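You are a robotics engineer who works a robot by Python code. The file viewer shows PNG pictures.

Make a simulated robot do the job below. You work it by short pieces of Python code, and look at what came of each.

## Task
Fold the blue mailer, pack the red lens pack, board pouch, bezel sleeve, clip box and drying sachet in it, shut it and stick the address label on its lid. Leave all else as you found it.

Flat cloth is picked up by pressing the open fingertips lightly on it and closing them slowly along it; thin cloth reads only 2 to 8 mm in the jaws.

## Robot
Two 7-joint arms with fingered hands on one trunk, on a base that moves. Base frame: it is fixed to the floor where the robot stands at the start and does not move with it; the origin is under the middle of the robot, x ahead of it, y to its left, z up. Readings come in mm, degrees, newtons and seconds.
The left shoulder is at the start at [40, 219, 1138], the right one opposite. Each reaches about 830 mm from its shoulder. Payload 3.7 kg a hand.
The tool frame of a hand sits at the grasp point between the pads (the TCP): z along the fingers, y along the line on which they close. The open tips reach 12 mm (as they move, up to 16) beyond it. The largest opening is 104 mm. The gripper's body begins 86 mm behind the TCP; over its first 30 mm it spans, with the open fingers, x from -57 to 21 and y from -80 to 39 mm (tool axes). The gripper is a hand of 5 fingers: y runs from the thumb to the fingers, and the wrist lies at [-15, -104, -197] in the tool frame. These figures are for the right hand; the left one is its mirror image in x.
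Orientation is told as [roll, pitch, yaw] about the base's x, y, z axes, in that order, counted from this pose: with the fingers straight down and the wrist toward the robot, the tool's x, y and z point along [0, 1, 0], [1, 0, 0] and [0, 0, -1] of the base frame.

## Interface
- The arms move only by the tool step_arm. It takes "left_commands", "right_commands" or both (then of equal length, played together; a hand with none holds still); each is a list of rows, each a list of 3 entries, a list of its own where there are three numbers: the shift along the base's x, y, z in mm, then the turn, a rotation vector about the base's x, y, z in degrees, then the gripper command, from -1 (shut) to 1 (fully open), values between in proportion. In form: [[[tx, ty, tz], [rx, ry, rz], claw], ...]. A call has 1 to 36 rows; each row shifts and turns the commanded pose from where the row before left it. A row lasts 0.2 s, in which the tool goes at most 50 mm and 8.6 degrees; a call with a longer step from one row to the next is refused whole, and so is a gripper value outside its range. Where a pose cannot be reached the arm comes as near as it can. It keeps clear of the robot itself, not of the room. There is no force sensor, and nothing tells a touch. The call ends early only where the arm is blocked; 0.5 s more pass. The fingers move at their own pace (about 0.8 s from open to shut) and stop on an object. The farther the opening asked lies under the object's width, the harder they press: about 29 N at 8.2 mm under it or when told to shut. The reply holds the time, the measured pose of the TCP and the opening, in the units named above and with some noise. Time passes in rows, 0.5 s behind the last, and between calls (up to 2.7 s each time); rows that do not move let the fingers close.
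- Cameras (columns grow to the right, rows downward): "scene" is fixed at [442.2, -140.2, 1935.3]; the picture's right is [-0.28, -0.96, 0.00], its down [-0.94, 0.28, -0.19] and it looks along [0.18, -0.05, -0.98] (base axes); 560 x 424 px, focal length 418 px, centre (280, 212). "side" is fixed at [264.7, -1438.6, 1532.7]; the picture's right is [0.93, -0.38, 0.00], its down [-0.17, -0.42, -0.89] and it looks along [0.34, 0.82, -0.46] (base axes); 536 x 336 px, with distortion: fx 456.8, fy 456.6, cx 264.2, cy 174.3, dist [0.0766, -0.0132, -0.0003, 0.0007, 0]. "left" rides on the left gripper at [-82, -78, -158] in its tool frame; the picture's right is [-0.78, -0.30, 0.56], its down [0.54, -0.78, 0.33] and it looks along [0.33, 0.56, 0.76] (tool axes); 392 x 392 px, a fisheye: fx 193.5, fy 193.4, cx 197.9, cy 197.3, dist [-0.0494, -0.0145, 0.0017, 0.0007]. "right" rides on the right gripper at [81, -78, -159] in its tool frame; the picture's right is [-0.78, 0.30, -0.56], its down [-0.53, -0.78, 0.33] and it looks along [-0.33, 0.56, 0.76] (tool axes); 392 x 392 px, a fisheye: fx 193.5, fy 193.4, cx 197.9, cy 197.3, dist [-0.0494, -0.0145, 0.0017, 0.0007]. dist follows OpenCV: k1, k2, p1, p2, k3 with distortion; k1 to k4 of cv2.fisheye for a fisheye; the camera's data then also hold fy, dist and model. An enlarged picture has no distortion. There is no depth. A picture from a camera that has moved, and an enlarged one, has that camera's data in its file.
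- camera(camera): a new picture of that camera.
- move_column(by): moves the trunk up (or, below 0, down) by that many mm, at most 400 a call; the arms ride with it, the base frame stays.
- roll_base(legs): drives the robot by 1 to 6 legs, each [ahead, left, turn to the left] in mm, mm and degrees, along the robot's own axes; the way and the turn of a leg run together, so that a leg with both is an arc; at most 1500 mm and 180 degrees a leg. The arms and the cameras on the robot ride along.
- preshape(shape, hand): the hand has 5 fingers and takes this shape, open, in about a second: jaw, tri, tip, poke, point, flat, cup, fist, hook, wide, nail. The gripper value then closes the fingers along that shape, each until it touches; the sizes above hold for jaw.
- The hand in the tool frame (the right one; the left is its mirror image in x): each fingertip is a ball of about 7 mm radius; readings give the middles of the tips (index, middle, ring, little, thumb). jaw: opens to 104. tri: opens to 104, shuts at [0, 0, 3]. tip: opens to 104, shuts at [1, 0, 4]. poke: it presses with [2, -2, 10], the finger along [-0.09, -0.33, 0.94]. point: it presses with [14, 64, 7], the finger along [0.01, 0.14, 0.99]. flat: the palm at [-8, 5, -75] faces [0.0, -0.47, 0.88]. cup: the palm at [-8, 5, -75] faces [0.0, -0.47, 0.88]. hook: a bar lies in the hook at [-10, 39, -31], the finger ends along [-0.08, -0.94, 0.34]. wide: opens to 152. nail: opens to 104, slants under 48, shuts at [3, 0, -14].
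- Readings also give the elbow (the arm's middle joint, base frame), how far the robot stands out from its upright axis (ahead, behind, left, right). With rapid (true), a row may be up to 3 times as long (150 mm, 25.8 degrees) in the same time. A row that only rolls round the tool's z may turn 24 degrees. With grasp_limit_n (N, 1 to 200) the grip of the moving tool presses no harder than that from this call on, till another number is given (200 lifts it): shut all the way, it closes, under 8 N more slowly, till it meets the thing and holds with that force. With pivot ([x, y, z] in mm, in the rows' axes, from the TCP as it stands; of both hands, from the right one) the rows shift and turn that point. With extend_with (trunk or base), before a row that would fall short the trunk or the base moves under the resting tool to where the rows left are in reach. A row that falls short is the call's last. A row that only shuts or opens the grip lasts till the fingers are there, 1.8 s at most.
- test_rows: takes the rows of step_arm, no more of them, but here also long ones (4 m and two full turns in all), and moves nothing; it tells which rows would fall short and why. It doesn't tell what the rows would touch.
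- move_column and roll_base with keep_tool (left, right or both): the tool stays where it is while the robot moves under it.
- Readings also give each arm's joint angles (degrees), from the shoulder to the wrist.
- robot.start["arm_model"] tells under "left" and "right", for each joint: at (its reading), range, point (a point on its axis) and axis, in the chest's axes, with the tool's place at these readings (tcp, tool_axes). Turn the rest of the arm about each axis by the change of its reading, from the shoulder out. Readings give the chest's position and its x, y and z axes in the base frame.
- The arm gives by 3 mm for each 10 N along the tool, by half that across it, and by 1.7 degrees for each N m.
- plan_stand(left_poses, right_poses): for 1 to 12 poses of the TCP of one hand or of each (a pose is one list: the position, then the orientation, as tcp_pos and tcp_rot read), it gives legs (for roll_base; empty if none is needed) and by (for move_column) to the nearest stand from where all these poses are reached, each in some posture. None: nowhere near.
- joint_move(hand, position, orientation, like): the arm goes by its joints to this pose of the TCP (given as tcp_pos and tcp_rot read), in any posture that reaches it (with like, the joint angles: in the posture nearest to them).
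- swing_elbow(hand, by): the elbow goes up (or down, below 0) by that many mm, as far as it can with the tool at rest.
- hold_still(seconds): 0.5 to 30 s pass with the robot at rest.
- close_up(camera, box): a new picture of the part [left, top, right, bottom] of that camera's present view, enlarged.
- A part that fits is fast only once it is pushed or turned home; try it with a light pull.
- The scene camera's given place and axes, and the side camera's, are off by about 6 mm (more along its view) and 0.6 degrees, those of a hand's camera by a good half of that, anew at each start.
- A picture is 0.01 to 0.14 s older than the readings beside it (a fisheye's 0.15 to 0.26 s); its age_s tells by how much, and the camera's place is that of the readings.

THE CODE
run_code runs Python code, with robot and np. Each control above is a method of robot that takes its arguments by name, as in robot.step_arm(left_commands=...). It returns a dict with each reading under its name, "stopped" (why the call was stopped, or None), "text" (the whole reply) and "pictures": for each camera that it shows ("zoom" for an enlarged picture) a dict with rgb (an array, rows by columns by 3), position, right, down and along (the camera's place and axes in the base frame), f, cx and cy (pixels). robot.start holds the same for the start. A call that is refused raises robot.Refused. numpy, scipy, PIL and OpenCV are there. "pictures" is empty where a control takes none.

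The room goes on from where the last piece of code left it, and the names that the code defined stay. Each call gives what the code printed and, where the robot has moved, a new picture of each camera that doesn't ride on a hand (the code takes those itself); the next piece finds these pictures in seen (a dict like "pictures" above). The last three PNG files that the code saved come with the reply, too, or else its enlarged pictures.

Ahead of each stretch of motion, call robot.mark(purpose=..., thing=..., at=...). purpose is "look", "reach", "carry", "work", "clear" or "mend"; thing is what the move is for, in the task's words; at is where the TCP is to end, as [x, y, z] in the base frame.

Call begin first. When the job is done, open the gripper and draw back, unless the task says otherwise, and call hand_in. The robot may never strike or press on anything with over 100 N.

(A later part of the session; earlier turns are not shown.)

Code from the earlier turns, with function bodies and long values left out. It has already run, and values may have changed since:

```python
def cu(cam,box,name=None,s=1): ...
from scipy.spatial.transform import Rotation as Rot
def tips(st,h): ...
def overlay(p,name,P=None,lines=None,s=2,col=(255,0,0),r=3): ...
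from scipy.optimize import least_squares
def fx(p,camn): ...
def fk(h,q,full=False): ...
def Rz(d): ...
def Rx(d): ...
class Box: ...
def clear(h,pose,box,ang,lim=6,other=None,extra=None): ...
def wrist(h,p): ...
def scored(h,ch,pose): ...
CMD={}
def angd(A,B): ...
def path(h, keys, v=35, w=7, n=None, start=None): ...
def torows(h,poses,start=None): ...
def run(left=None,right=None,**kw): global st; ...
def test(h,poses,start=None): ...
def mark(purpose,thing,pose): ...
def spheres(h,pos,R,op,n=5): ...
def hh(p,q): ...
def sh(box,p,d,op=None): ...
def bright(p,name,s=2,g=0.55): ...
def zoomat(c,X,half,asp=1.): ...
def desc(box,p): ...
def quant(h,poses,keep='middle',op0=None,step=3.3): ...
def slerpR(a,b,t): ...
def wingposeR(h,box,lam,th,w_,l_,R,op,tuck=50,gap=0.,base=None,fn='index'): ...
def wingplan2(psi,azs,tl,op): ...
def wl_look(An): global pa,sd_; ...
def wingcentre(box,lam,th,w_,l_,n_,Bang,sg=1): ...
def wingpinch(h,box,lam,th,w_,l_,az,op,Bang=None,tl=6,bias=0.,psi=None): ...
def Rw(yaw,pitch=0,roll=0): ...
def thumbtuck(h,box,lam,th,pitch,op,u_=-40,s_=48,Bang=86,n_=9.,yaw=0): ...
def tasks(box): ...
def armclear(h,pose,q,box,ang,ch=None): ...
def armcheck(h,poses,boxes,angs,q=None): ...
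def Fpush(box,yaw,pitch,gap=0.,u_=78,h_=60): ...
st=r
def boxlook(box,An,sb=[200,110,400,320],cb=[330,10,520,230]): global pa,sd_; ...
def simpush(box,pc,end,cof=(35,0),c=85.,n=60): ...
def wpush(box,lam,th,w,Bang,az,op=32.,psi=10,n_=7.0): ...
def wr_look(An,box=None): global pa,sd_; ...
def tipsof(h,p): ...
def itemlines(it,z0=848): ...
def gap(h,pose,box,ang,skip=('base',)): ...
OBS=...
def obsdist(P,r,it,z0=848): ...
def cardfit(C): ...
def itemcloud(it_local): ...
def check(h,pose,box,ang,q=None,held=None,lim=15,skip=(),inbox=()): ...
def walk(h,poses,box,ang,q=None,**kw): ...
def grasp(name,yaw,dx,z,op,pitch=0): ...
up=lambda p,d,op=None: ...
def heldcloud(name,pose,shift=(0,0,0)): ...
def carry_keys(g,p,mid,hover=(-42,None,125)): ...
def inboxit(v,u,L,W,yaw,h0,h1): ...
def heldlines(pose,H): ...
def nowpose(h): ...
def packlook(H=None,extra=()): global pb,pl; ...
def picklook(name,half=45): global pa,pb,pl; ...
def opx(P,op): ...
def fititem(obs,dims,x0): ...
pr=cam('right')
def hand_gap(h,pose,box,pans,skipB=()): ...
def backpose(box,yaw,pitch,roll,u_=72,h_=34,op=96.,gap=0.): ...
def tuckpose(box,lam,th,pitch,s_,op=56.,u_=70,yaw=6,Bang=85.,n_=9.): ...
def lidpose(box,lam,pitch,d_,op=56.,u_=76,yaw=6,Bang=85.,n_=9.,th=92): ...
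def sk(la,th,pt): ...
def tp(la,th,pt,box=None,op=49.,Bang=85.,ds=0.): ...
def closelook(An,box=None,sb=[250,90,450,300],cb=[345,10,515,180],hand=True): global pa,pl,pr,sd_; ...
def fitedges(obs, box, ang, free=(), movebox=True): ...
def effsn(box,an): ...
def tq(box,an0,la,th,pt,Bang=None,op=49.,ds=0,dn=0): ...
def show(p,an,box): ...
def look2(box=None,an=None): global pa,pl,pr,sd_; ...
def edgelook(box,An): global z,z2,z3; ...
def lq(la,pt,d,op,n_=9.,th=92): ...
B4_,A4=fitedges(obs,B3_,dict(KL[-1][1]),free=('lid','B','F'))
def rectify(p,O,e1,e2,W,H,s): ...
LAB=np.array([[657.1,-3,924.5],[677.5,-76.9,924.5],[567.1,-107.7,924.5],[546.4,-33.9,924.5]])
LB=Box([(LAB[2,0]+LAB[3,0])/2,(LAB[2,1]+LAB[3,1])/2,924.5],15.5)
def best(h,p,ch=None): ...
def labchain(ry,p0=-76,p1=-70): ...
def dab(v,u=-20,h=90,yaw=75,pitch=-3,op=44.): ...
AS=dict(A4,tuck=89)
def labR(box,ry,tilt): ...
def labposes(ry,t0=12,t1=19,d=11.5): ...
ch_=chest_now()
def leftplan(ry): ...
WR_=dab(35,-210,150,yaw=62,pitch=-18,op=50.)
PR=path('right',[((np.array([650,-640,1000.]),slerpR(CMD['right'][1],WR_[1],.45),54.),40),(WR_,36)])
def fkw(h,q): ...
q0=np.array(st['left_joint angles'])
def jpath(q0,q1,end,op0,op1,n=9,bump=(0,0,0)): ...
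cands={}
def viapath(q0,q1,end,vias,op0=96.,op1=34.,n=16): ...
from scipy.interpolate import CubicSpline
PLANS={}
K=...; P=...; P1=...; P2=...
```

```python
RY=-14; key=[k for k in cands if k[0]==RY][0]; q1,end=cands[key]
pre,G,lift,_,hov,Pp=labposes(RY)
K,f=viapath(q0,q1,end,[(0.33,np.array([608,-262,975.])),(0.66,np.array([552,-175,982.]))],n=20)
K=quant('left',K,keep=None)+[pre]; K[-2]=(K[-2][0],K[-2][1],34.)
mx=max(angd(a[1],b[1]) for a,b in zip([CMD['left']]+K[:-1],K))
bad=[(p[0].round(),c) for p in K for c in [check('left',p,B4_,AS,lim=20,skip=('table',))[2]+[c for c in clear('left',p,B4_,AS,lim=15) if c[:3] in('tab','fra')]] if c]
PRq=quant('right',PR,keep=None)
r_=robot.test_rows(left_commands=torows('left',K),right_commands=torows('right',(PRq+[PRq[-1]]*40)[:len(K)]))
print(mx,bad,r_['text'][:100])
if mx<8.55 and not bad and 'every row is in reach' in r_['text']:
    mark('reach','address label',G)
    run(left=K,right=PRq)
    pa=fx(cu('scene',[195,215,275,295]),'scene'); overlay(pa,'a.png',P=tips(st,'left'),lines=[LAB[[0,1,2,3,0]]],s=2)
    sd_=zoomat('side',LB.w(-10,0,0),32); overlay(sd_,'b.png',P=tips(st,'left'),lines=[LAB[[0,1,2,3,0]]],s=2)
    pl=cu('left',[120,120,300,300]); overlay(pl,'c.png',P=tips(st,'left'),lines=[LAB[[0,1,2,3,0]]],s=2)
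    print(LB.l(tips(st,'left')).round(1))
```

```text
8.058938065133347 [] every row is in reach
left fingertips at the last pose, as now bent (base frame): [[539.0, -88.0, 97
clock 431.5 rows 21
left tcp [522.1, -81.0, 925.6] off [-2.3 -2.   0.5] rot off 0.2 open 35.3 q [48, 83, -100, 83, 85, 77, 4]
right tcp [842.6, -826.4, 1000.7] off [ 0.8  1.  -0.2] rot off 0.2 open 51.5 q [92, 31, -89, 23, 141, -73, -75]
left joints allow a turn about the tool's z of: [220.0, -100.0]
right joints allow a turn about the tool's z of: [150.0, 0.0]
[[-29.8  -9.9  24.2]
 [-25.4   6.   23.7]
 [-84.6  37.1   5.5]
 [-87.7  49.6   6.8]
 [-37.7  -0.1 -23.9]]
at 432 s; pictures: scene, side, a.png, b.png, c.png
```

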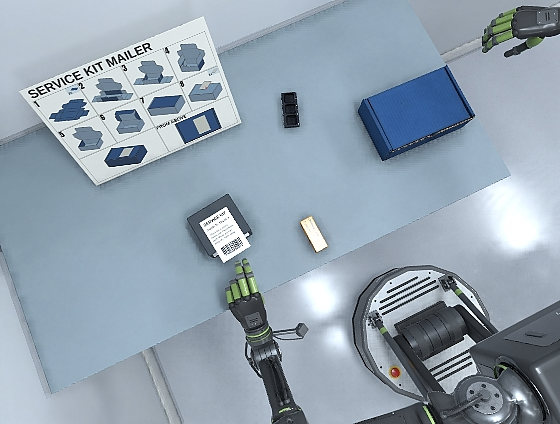

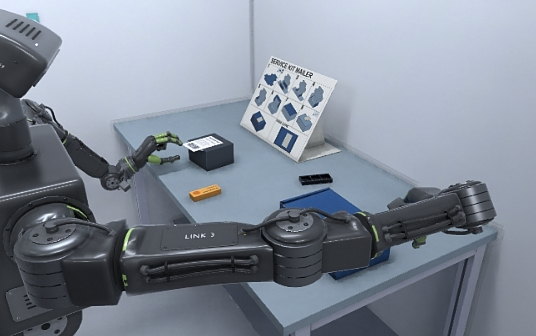

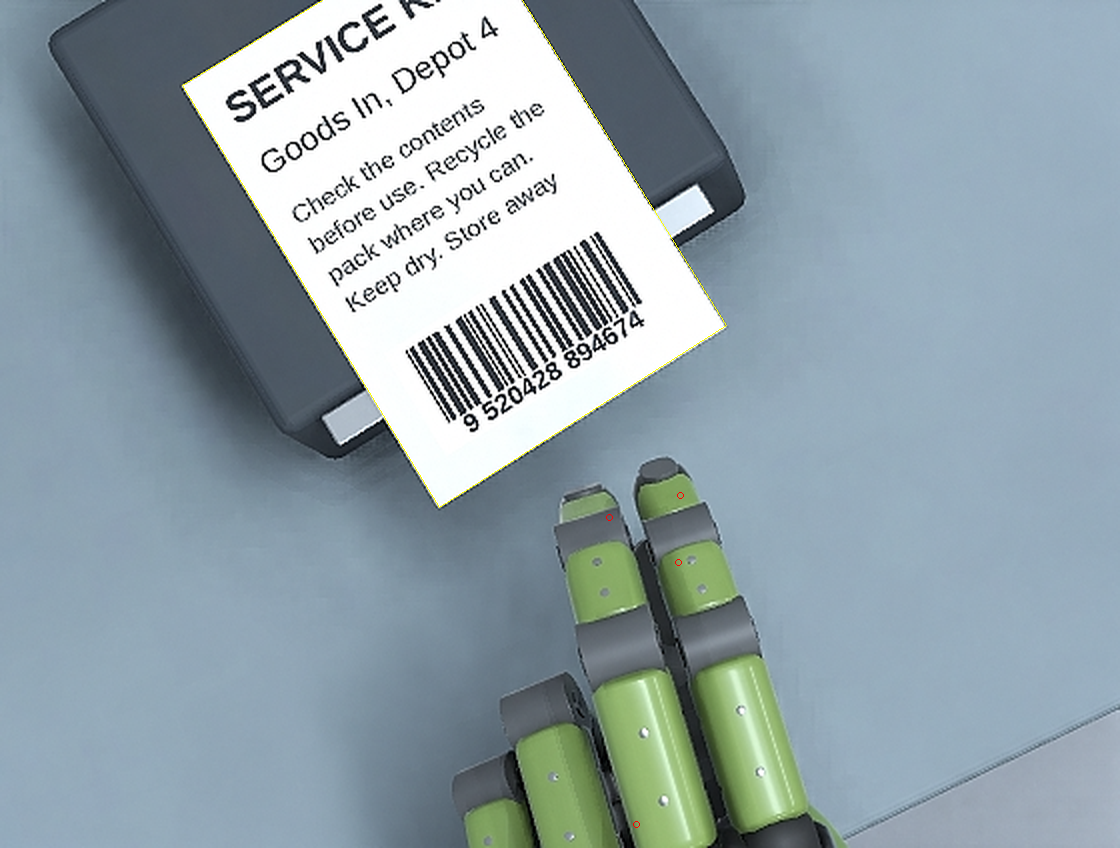

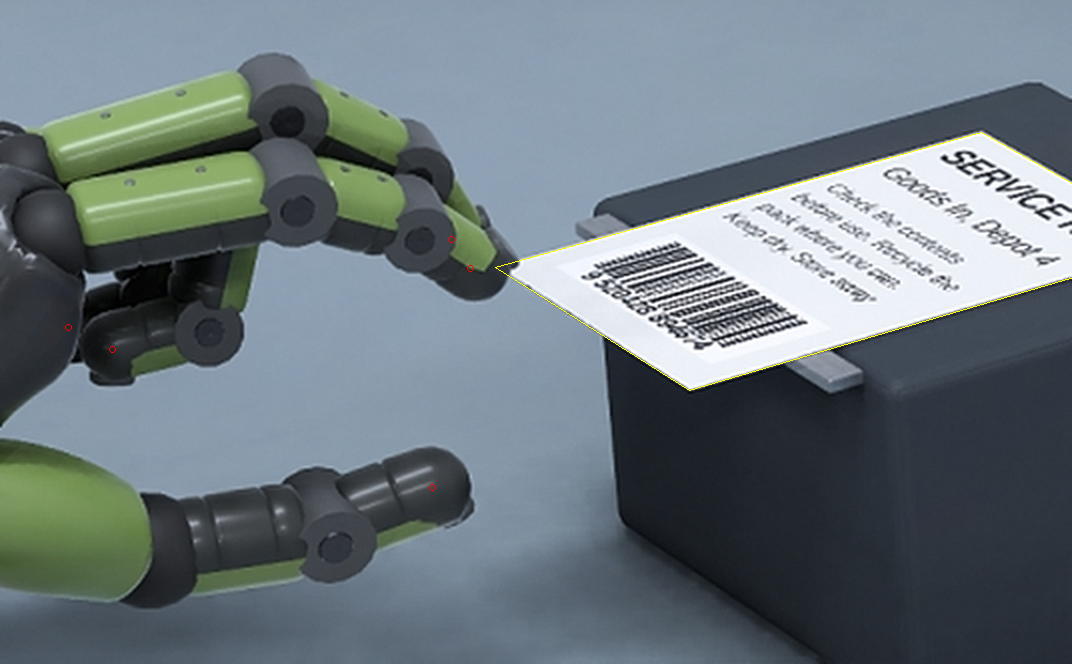

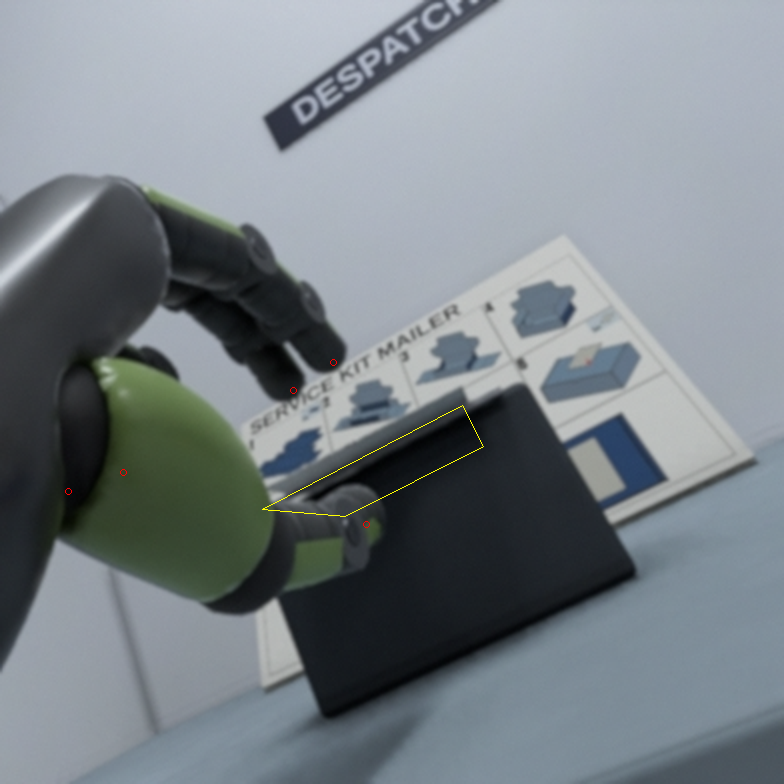

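```python
pre,G,lift,_,hov,Pp=labposes(RY,d=12.)
G=(G[0]+[0.8,-1.5,-0.3],G[1],0.)
Pin=path('left',[((G[0],G[1],20.),15)]); Pin=[(p[0],p[1],o) for p,o in zip(Pin,[34.,26.,20.,20.])]
print(len(Pin))
mark('reach','address label',G)
run(left=Pin+[G],grasp_limit_n=10)
def lablook(X):
    global pa,sd_,pl
    pa=zoomat('scene',X,42); bright(pa,'a.png',2,0.8)
    sd_=zoomat('side',X,36); bright(sd_,'b.png',2,0.8)
    pl=cu('left',[140,110,320,290]); bright(pl,'c.png',2.5,0.7)
lablook(LB.w(30,0,0)); print(LB.l(tips(st,'left')).round(1),np.array(st['left_fingertips']))
```

```text
3
clock 434.2 rows 4
left tcp [566.1, -70.4, 924.5] off [-0.1 -1.2 -0.3] rot off 0.2 open 1.1 q [50, 77, -97, 76, 84, 73, 7]
right tcp [842.7, -826.5, 1000.6] off [ 0.9  0.9 -0.3] rot off 0.2 open 51.5 q [92, 31, -89, 23, 141, -73, -75]
left joints allow a turn about the tool's z of: [230.0, -90.0]
[[ 11.6 -12.5   6.3]
 [ 16.6   5.4   7.3]
 [-39.4  35.5   4.4]
 [-43.   49.    5.8]
 [ 10.4  -2.4  -5. ]] [[ -9.5   7.2   3.5]
 [  9.1   8.3   3.8]
 [ 24.7  -7.3 -55.9]
 [ 36.9  -7.3 -62.9]
 [  0.   -4.6   2.3]]
at 434 s; pictures: scene, side, a.png, b.png, c.png
```

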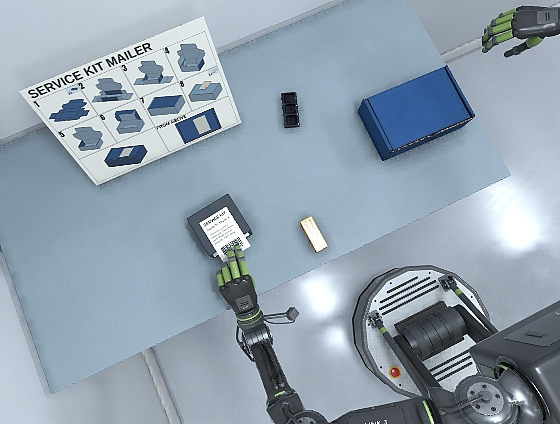

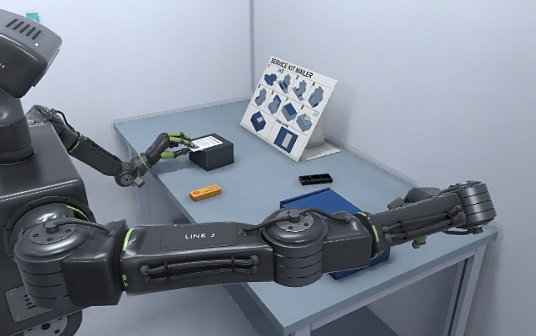

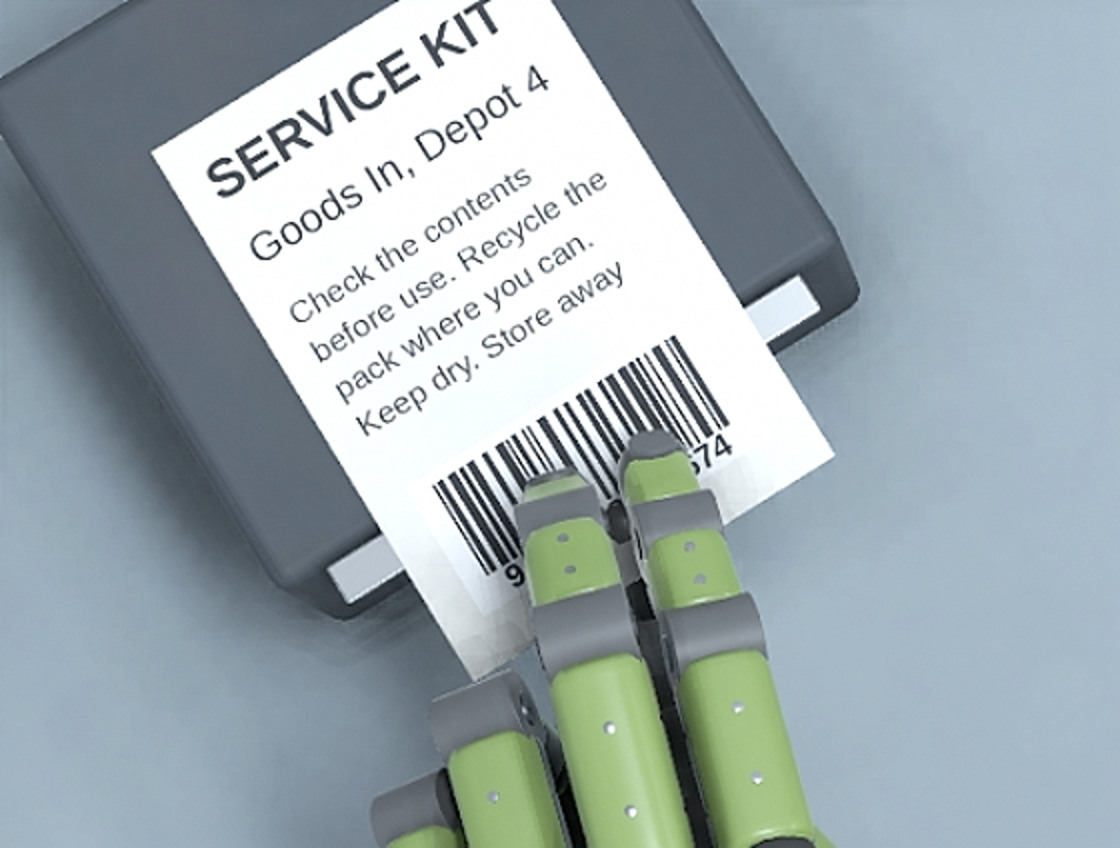

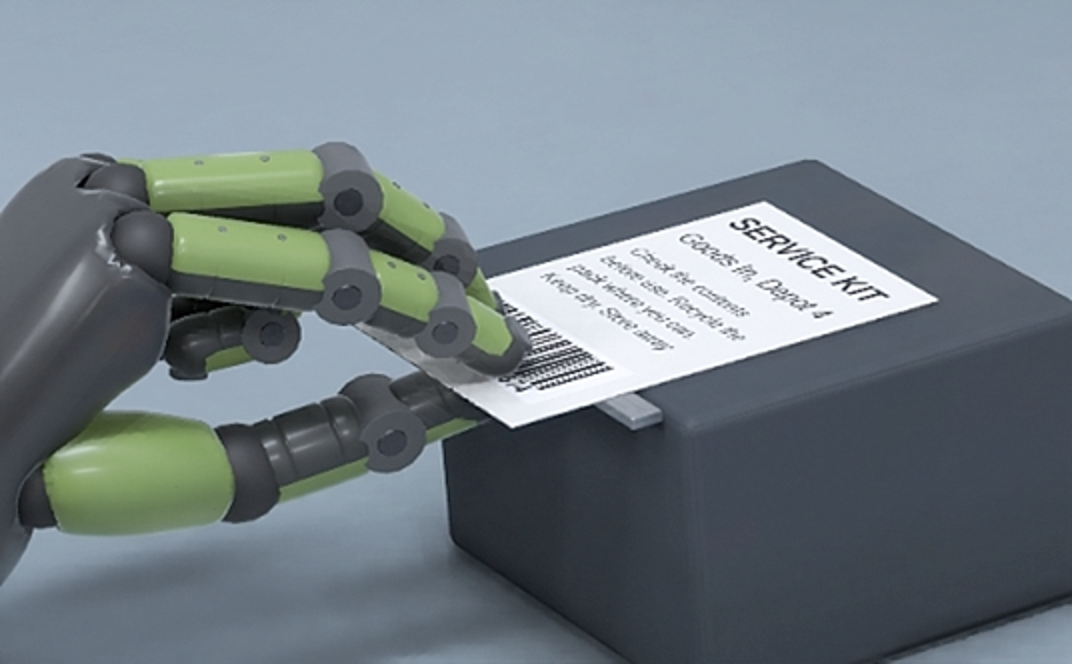

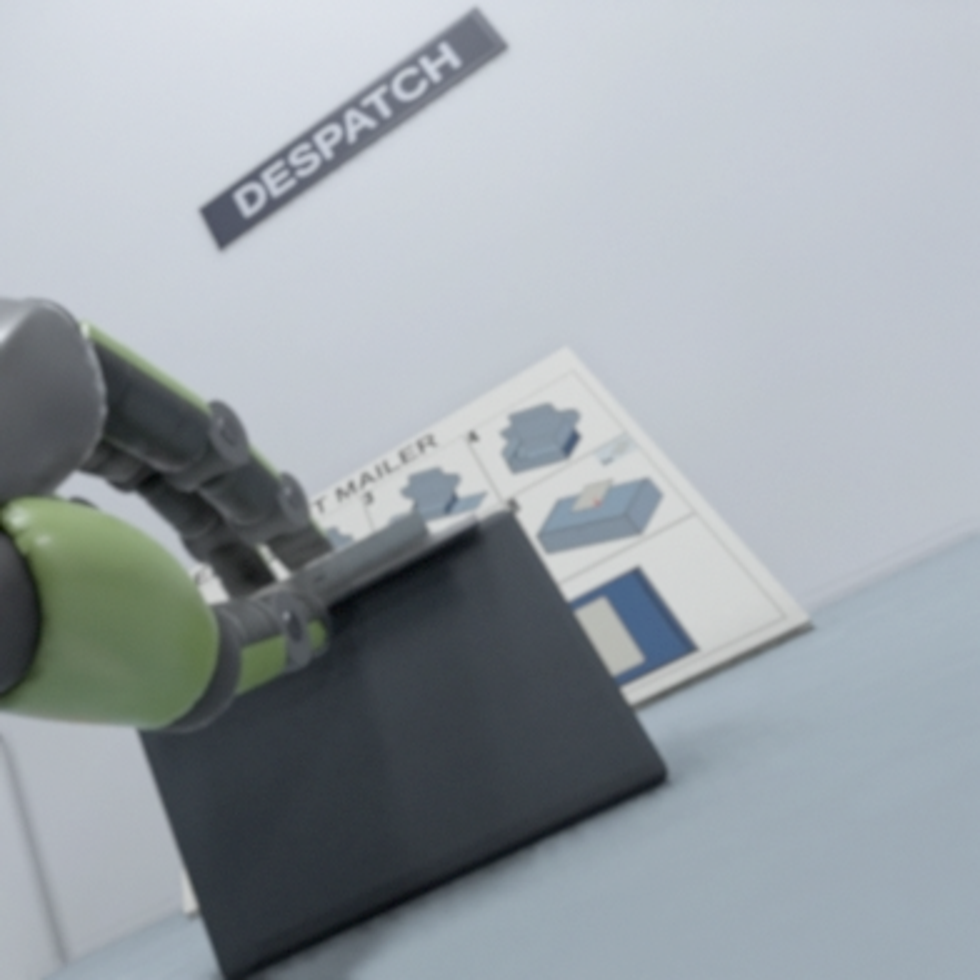

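```python
mark('carry','address label',Pp)
Pl=[sh(LB,G,(0,0,4)),sh(LB,G,(0,0,12)),sh(LB,G,(-1,0,24)),sh(LB,G,(-3,0,40))]
run(left=Pl)
lablook(LB.w(30,0,20)); print(LB.l(tips(st,'left')).round(1),np.array(st['left_fingertips']))
```

```text
clock 435.5 rows 4
left tcp [562.3, -70.9, 966.0] off [-1.  -0.9  1.2] rot off 0.1 open 0.2 q [52, 83, -94, 83, 83, 67, 6]
right tcp [842.5, -826.7, 1000.9] off [0.7 0.7 0. ] rot off 0.2 open 51.5 q [92, 31, -89, 23, 141, -73, -75]
left joints allow a turn about the tool's z of: [240.0, -90.0]
[[  8.6 -11.8  47.1]
 [ 12.3   5.3  47.4]
 [-51.3  38.1  48.8]
 [-54.   51.2  50.4]
 [  6.6  -1.9  36.5]] [[ -9.1   6.6   4.4]
 [  8.4   6.8   3.8]
 [ 24.9  -6.2 -64.6]
 [ 37.   -5.9 -70.6]
 [  0.   -4.6   2.3]]
at 435 s; pictures: scene, side, a.png, b.png, c.png
```

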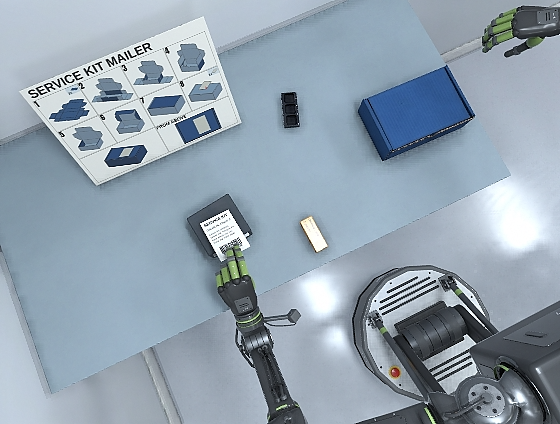

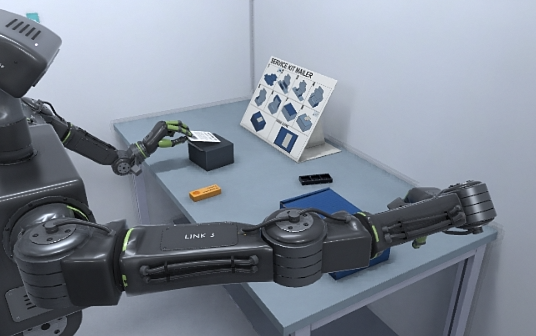

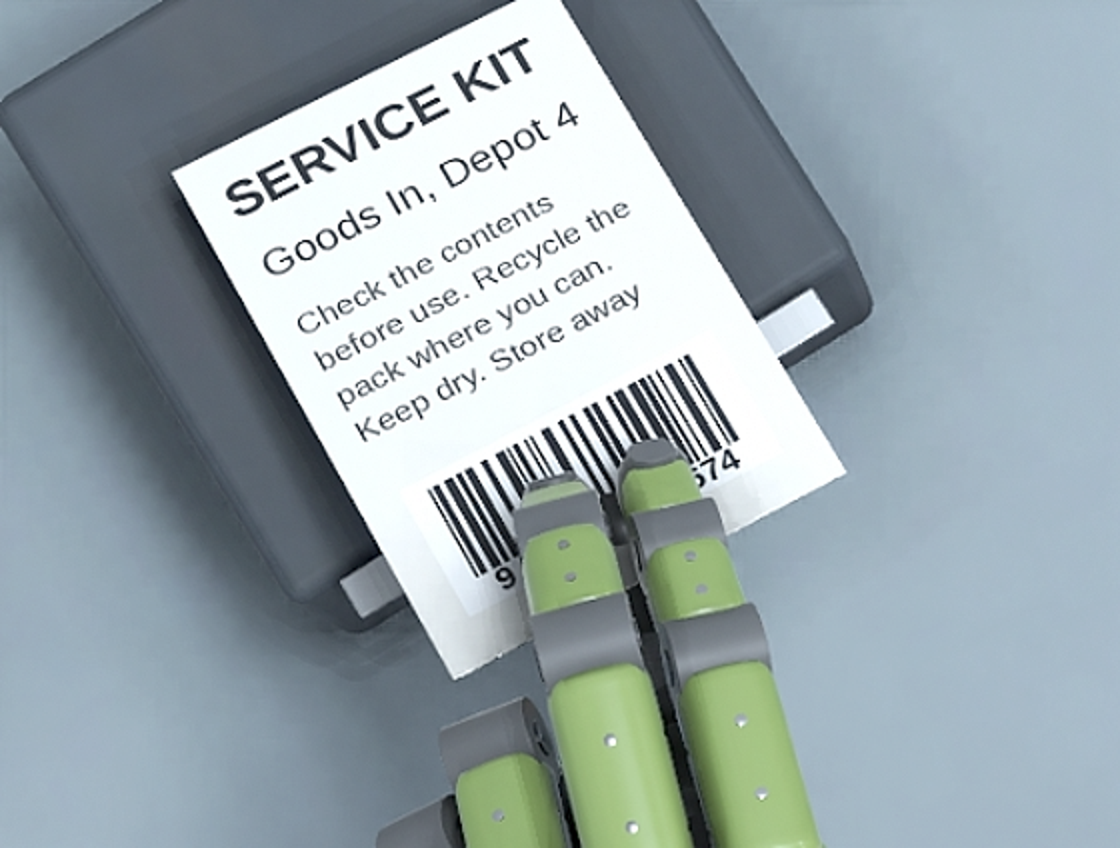

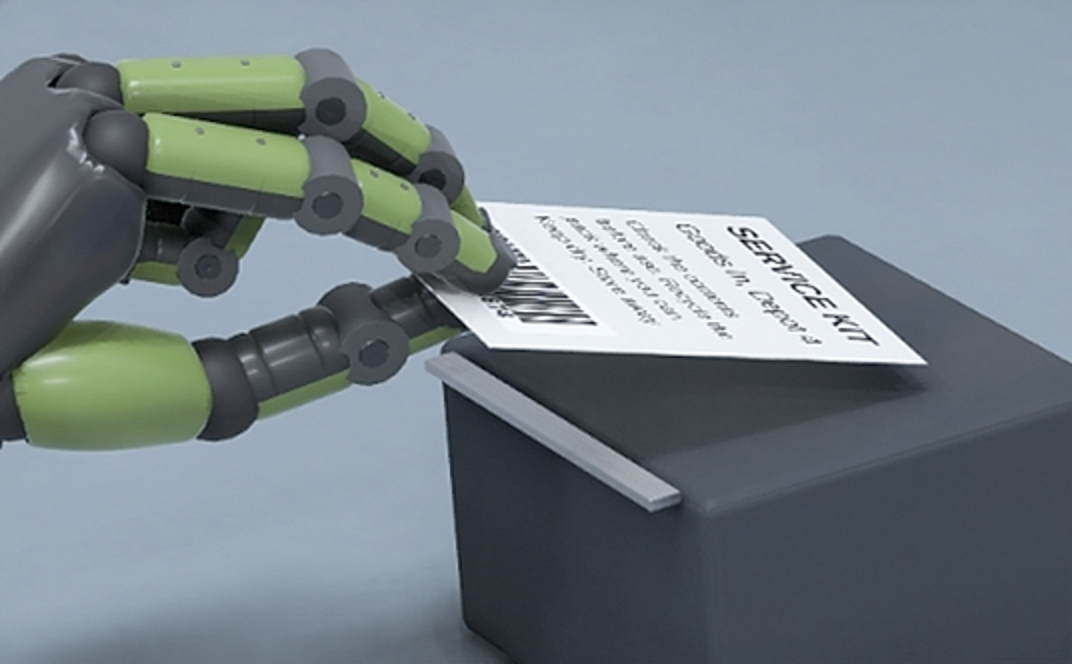

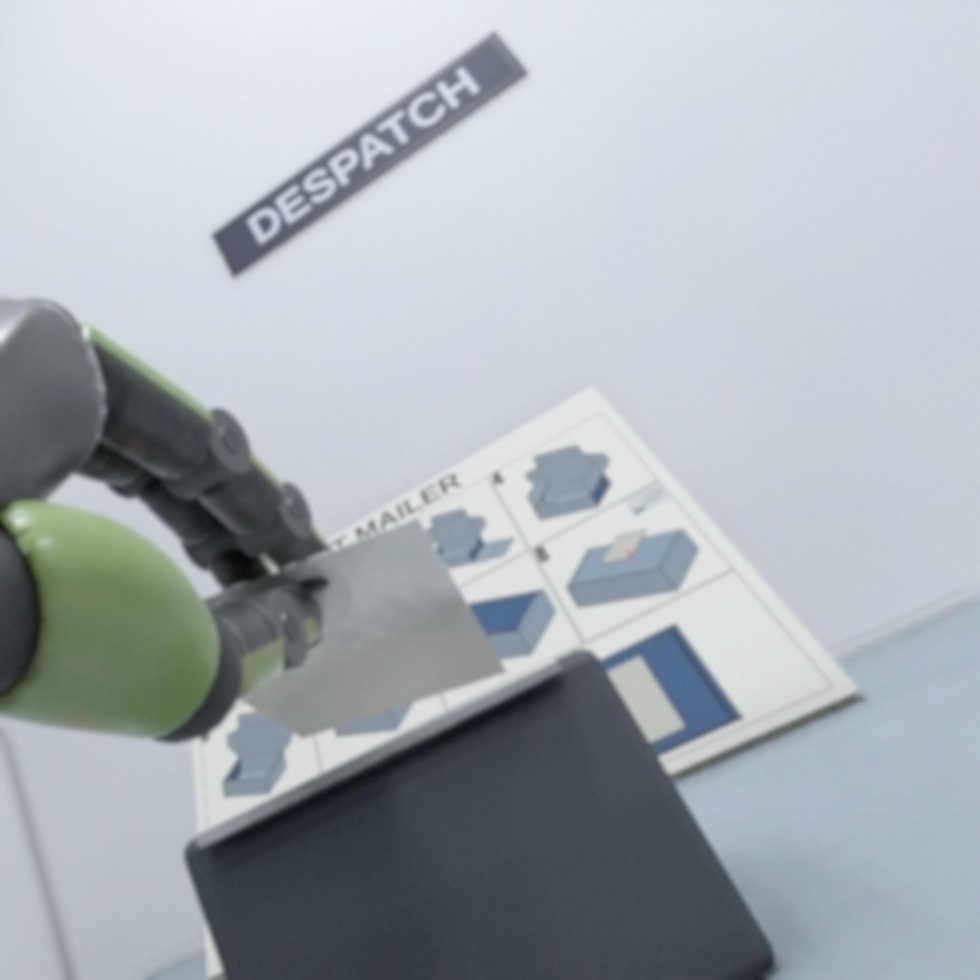

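```python
LD=(114.7,76.6,0.)
CL,RL=fititem([(pa,172,171,(1,1,0)),(pa,846,471,(-1,-1,0)),(pa,454,679,(-1,1,0)),(sd_,767,218,(1,1,0)),(sd_,927,364,(1,-1,0)),(sd_,488,346,(-1,-1,0))],LD,[610,-57,955,15,0,15])
def labcorners(C,R): return np.array([C+R@np.array([a*LD[0]/2,b*LD[1]/2,0]) for a,b in((1,1),(1,-1),(-1,-1),(-1,1),(1,1))])
print(LB.l(labcorners(CL,RL)).round(1))
c=nowpose('left'); Tl=(c[1].T@(CL-c[0]),c[1].T@RL); print(Tl[0].round(1),Tl[1].round(2))
def handfor(C,R,op=0.): Rh=R@Tl[1].T; return (C-Rh@Tl[0],Rh,op)
def labpose(box,tilt,hfar,dv=0,du=0):
    R=Rz(box.yaw)@Rot.from_euler('y',tilt,degrees=True).as_matrix(); far=box.w(57.35+dv,-20+du,hfar); return far-R@np.array([LD[0]/2,0,0]),R
for tilt in (22,20,18,16,14):
    p=handfor(*labpose(B4_,tilt,77.5)); print(tilt,desc(B4_,p),'wrist z',wrist('left',p).round(),clear('left',p,B4_,AS,lim=30),best('left',p))
```

```text
[606.8 -57.4 953.2  14.5   8.4  16.5] [ 0.2 -0.1  0.   0.1 -0.2  0.  -0.5 -0.1  0.3  0.1  0.1  0. ]
[[109.   36.4  17.7]
 [104.6 -39.3   7. ]
 [ -5.4 -37.4  39.6]
 [ -0.9  38.3  50.3]
 [109.   36.4  17.7]]
[12.2 -3.2 46.6] [[ 0.2  1.  -0.1]
 [-0.1  0.1  1. ]
 [ 1.  -0.2  0.1]]
22 ([-40.7, -22.0, 116.5], [-30.0, -72.0, 19.0], 0) wrist z [ 528. -628.  919.] ['F:thumb 19', 'lid:thumb 22', 'tuck:thumb 22', 'table:wrist 23', 'frame:wrist 28'] [(25, [78, 2, -117, 80, -34, -87, 131], [440, -387, 1060]), (23, [74, 4, -110, 80, 140, 84, -53], [433, -378, 1039])]
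20 ([-42.0, -22.0, 113.0], [-32.0, -74.0, 21.0], 0) wrist z [ 529. -628.  908.] ['F:thumb 14', 'lid:thumb 17', 'tuck:thumb 17', 'table:wrist 12', 'frame:wrist 18'] [(22, [80, 0, -123, 78, -32, -90, 136], [444, -400, 1072]), (21, [76, 2, -117, 78, 143, 87, -48], [438, -389, 1052])]
18 ([-43.2, -22.0, 109.5], [-35.0, -76.0, 24.0], 0) wrist z [ 530. -628.  898.] ['F:thumb 9', 'lid:thumb 13', 'tuck:thumb 13', 'table:wrist 2', 'frame:wrist 8'] [(19, [79, -1, -123, 77, -34, -91, 137], [442, -403, 1063]), (18, [79, -1, -123, 77, 146, 91, -43], [442, -403, 1063])]
16 ([-44.3, -22.0, 106.0], [-39.0, -77.0, 27.0], 0) wrist z [ 531. -628.  887.] ['F:thumb 4', 'lid:thumb 8', 'tuck:thumb 8', 'table:wrist -9', 'frame:wrist -2'] [(16, [81, -4, -129, 74, -31, -94, 141], [445, -418, 1072]), (14, [81, -4, -129, 74, 149, 94, -39], [445, -418, 1072])]
14 ([-45.2, -22.0, 102.4], [-44.0, -79.0, 32.0], 0) wrist z [ 533. -628.  876.] ['F:thumb -0', 'lid:thumb 4', 'tuck:thumb 4', 'table:wrist -20', 'frame:wrist -11'] [(11, [79, -4, -130, 72, -33, -95, 142], [443, -421, 1063]), (11, [79, -4, -130, 72, 147, 95, -38], [443, -421, 1063])]
at 435 s; pictures: none, as the robot has not moved
```

```python
for yaw in (45,60,75,90):
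    for pt in (-3,-12):
        print(yaw,pt,[ (best('right',dab(v,yaw=yaw,pitch=pt)) or [None])[0] for v in (42,-40)])
Hov=handfor(*labpose(B4_,24,77.5+22)); Lay=handfor(*labpose(B4_,24,77.5))
c=CMD['left']
k1=(c[0]+[4,-12,22],slerpR(c[1],Hov[1],0.12),0.); k2=(c[0]+[35,-110,52],slerpR(c[1],Hov[1],0.3),0.); k3=(np.array([690,-440,1018.]),slerpR(c[1],Hov[1],0.75),0.); k4=(Hov[0]+[-4,28,16],Hov[1],0.)
PL=path('left',[(k1,18),(k2,36),(k3,44),(k4,40),(Hov,20)])
HLb=(labcorners(*Tl)[:4][None]*np.array([1,1,1])).reshape(-1,3); HLb=np.array([Tl[0]+Tl[1]@np.array([a*LD[0]/2,b*LD[1]/2,0]) for a in np.linspace(-1,1,7) for b in np.linspace(-1,1,5)])
OBS.pop('label',None)
for p in PL+[Lay]: print(p[0].round(),check('left',p,B4_,AS,held=HLb,lim=25,skip=('table',))[2],[c for c in clear('left',p,B4_,AS,lim=30,other=CMD['right']) if c[:3] in('tab','fra','OTH')])
test('left',PL+[Lay])
```

```text
45 -3 [(40, [89, 18, -87, 44, 101, -52, -21], [517, -889, 1131]), (55, [88, 33, -87, 78, 86, -51, 3], [498, -971, 1128])]
45 -12 [(47, [87, 25, -89, 55, 102, -41, -19], [510, -929, 1122]), (59, [80, 38, -79, 85, 78, -45, 5], [485, -997, 1096])]
60 -3 [(21, [94, 9, -111, 23, 142, -59, -55], [517, -841, 1150]), (53, [89, 31, -88, 70, 104, -53, -24], [502, -961, 1131])]
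60 -12 [(35, [88, 19, -90, 38, 126, -52, -52], [516, -894, 1125]), (58, [82, 36, -81, 75, 102, -47, -27], [490, -987, 1103])]
75 -3 [None, (49, [85, 26, -81, 58, 111, -64, -47], [508, -937, 1116])]
75 -12 [None, (51, [79, 30, -74, 62, 113, -61, -51], [499, -958, 1090])]
90 -3 [None, (38, [86, 19, -81, 43, 119, -76, -68], [516, -898, 1122])]
90 -12 [None, (39, [82, 22, -75, 43, 122, -75, -73], [512, -913, 1102])]
[566. -77. 981.] ['disp:ITEM 22'] []
[571. -93. 995.] [] []
[ 581. -126. 1008.] [] []
[ 594. -165. 1016.] [] []
[ 606. -203. 1017.] [] []
[ 620. -243. 1017.] [] []
[ 635. -285. 1018.] [] []
[ 651. -328. 1018.] [] []
[ 667. -371. 1018.] [] []
[ 681. -413. 1018.] [] []
[ 694. -454. 1018.] [] []
[ 708. -497. 1017.] [] []
[ 722. -540. 1016.] [] []
[ 733. -580. 1013.] [] []
[ 741. -612. 1010.] [] []
[ 745. -634. 1004.] [] []
[ 747. -649.  993.] ['lid:ITEM 21'] []
[ 747. -649.  971.] ['F:thumb 23', 'B:ITEM 16', 'lid:ITEM -1'] []
every row is in reach
left fingertips at the last pose, as now bent (base frame): [[751.0, -658.0, 978.0], [751.0, -640.0, 976.0], [684.0, -619.0, 982.0], [680.0, -607.0, 981.0], [746.0, -650.0, 967.0]]
at 435 s; pictures: scene, side
```

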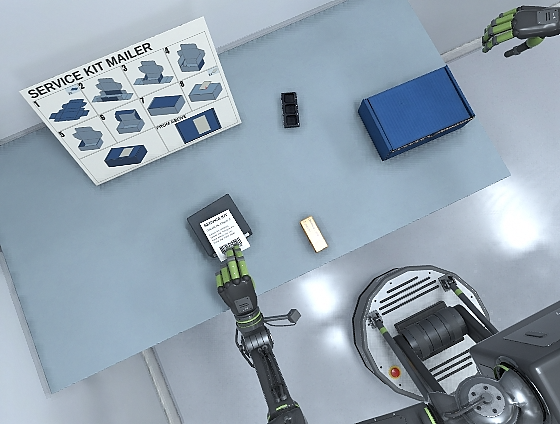

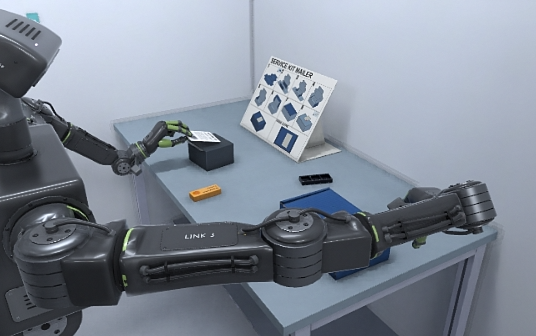

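```python
W2=dab(45,-118,128,yaw=45,pitch=-8,op=10.)
PR=quant('right',path('right',[(W2,14,3)]),keep=None); PR[-1]=W2
PRf=[CMD['right']]*(len(PL)-len(PR))+PR
print(len(PR),clear('left',Hov,B4_,AS,other=W2),hh(Hov,W2) if False else '')
r_=robot.test_rows(left_commands=torows('left',PL),right_commands=torows('right',PRf)); print(r_['text'][:60])
if 'every row is in reach' in r_['text']:
    mark('carry','address label',Lay)
    run(left=PL,right=PRf)
def heldlabel():
    c=nowpose('left'); return labcorners(c[0]+c[1]@Tl[0],c[1]@Tl[1])
TARGET=B4_.w([[57.35,18.3,77.5],[57.35,-58.3,77.5],[-57.35,-58.3,77.5],[-57.35,18.3,77.5],[57.35,18.3,77.5]])
def laylook(L=None):
    global pa,sd_,pr,pl
    L=[TARGET] if L is None else L
    pa=fx(cu('scene',[360,55,500,175]),'scene'); overlay(pa,'a.png',lines=L,s=2)
    pr=cu('right',[90,170,280,360]); overlay(pr,'b.png',lines=L,s=2.5)
    pl=cu('left',[140,130,320,310]); overlay(pl,'c.png',lines=L,s=2.5)
laylook([TARGET,heldlabel()])
```

```text
7 [] 
every row is in reach
left fingertips at the last pose, as n
clock 440.1 rows 17
left tcp [746.6, -649.4, 992.2] off [-0.3 -0.5 -0.6] rot off 0.3 open 0.1 q [64, 9, -91, 86, 132, 74, -67]
right tcp [841.1, -736.8, 979.2] off [-0.4 -1.9  0.3] rot off 0.2 open 9.2 q [98, 31, -103, 51, 123, -48, -33]
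left joints allow a turn about the tool's z of: [150.0, -90.0]
right joints allow a turn about the tool's z of: [120.0, -20.0]
at 440 s; pictures: scene, side, a.png, b.png, c.png
```

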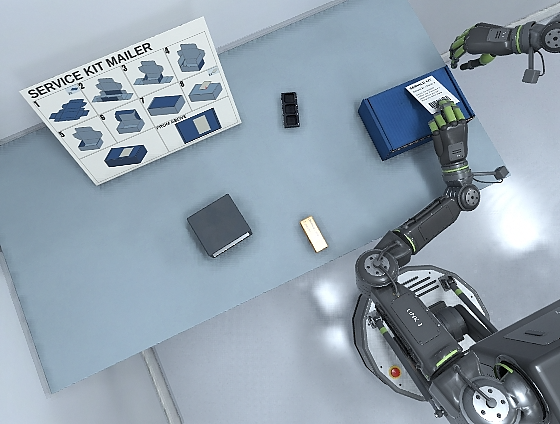

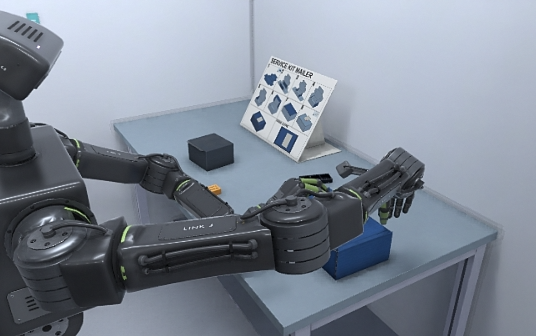

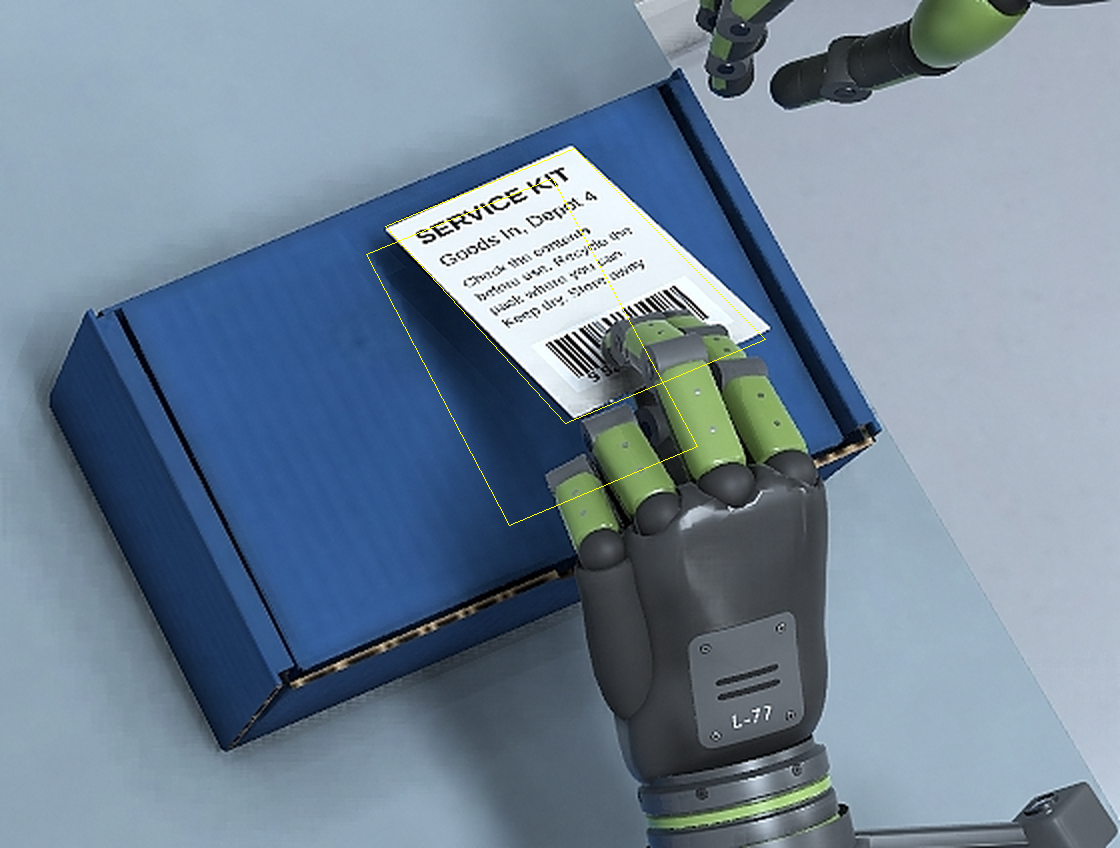

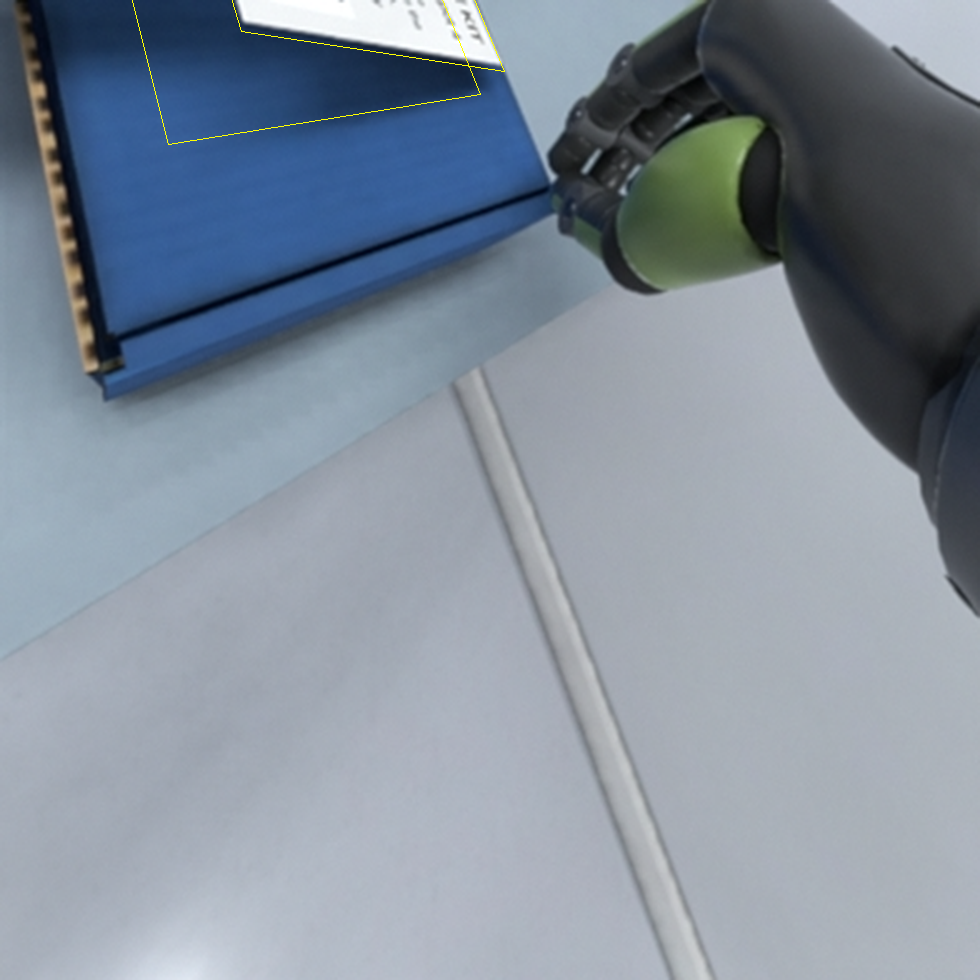

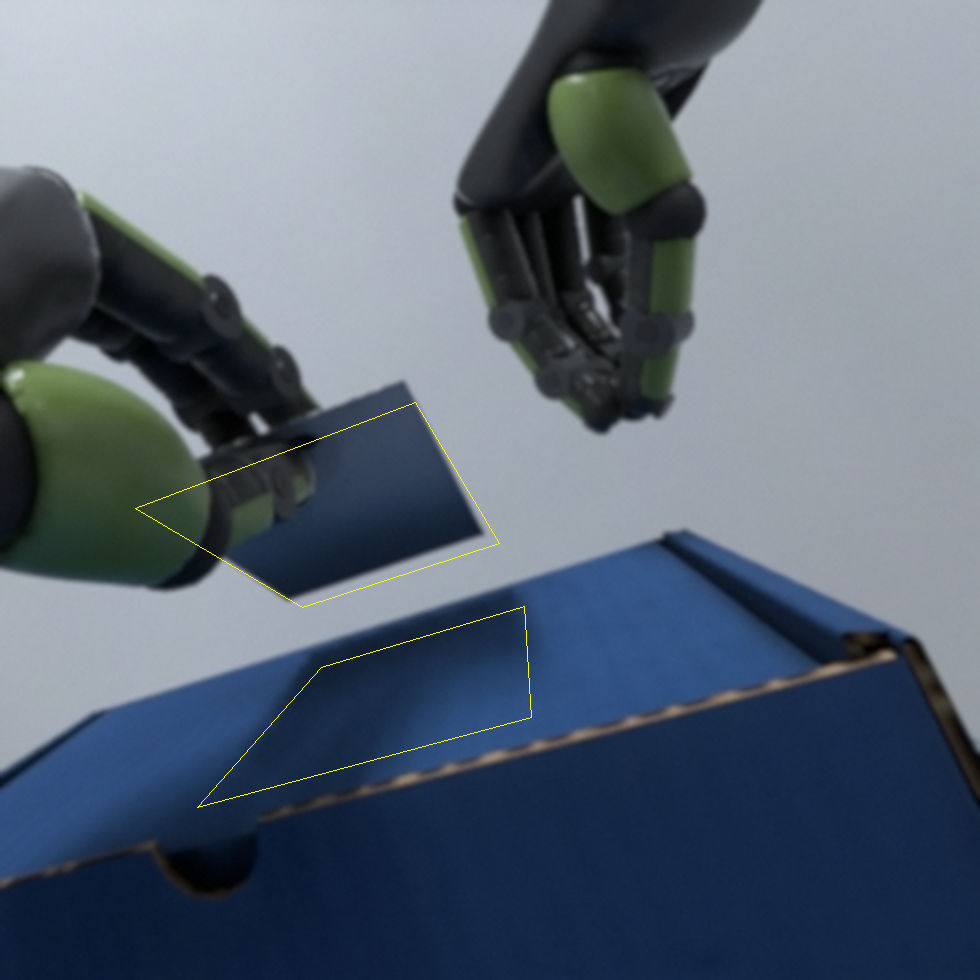

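```python
np.set_printoptions(precision=2,suppress=True)
print(Tl); print(nowpose('left')); print(tips(st,'left')); print(B4_.l(tips(st,'left'))); print(B4_.l(heldlabel()))
laylook([TARGET,heldlabel()])
```

```text
(array([12.21, -3.21, 46.55]), array([[ 0.21,  0.97, -0.08],
       [-0.08,  0.1 ,  0.99],
       [ 0.97, -0.21,  0.1 ]]))
(array([ 746.6, -649.4,  992.2]), array([[ 0.05,  0.31,  0.95],
       [ 0.99,  0.14, -0.1 ],
       [-0.16,  0.94, -0.3 ]]), 0.1)
[[ 752.35 -657.91  998.55]
 [ 752.74 -640.57  996.14]
 [ 683.89 -619.18 1003.95]
 [ 679.63 -606.84 1001.76]
 [ 747.36 -650.25  987.19]]
[[ -34.94  -31.5   147.65]
 [ -32.6   -14.32  145.24]
 [ -98.62   14.65  153.05]
 [-101.47   27.39  150.86]
 [ -39.03  -23.33  136.29]]
[[ 57.07  18.18  99.46]
 [ 57.3  -58.42  99.4 ]
 [-47.72 -58.77 145.52]
 [-47.95  17.83 145.59]
 [ 57.07  18.18  99.46]]
at 440 s; pictures: a.png, b.png, c.png
```

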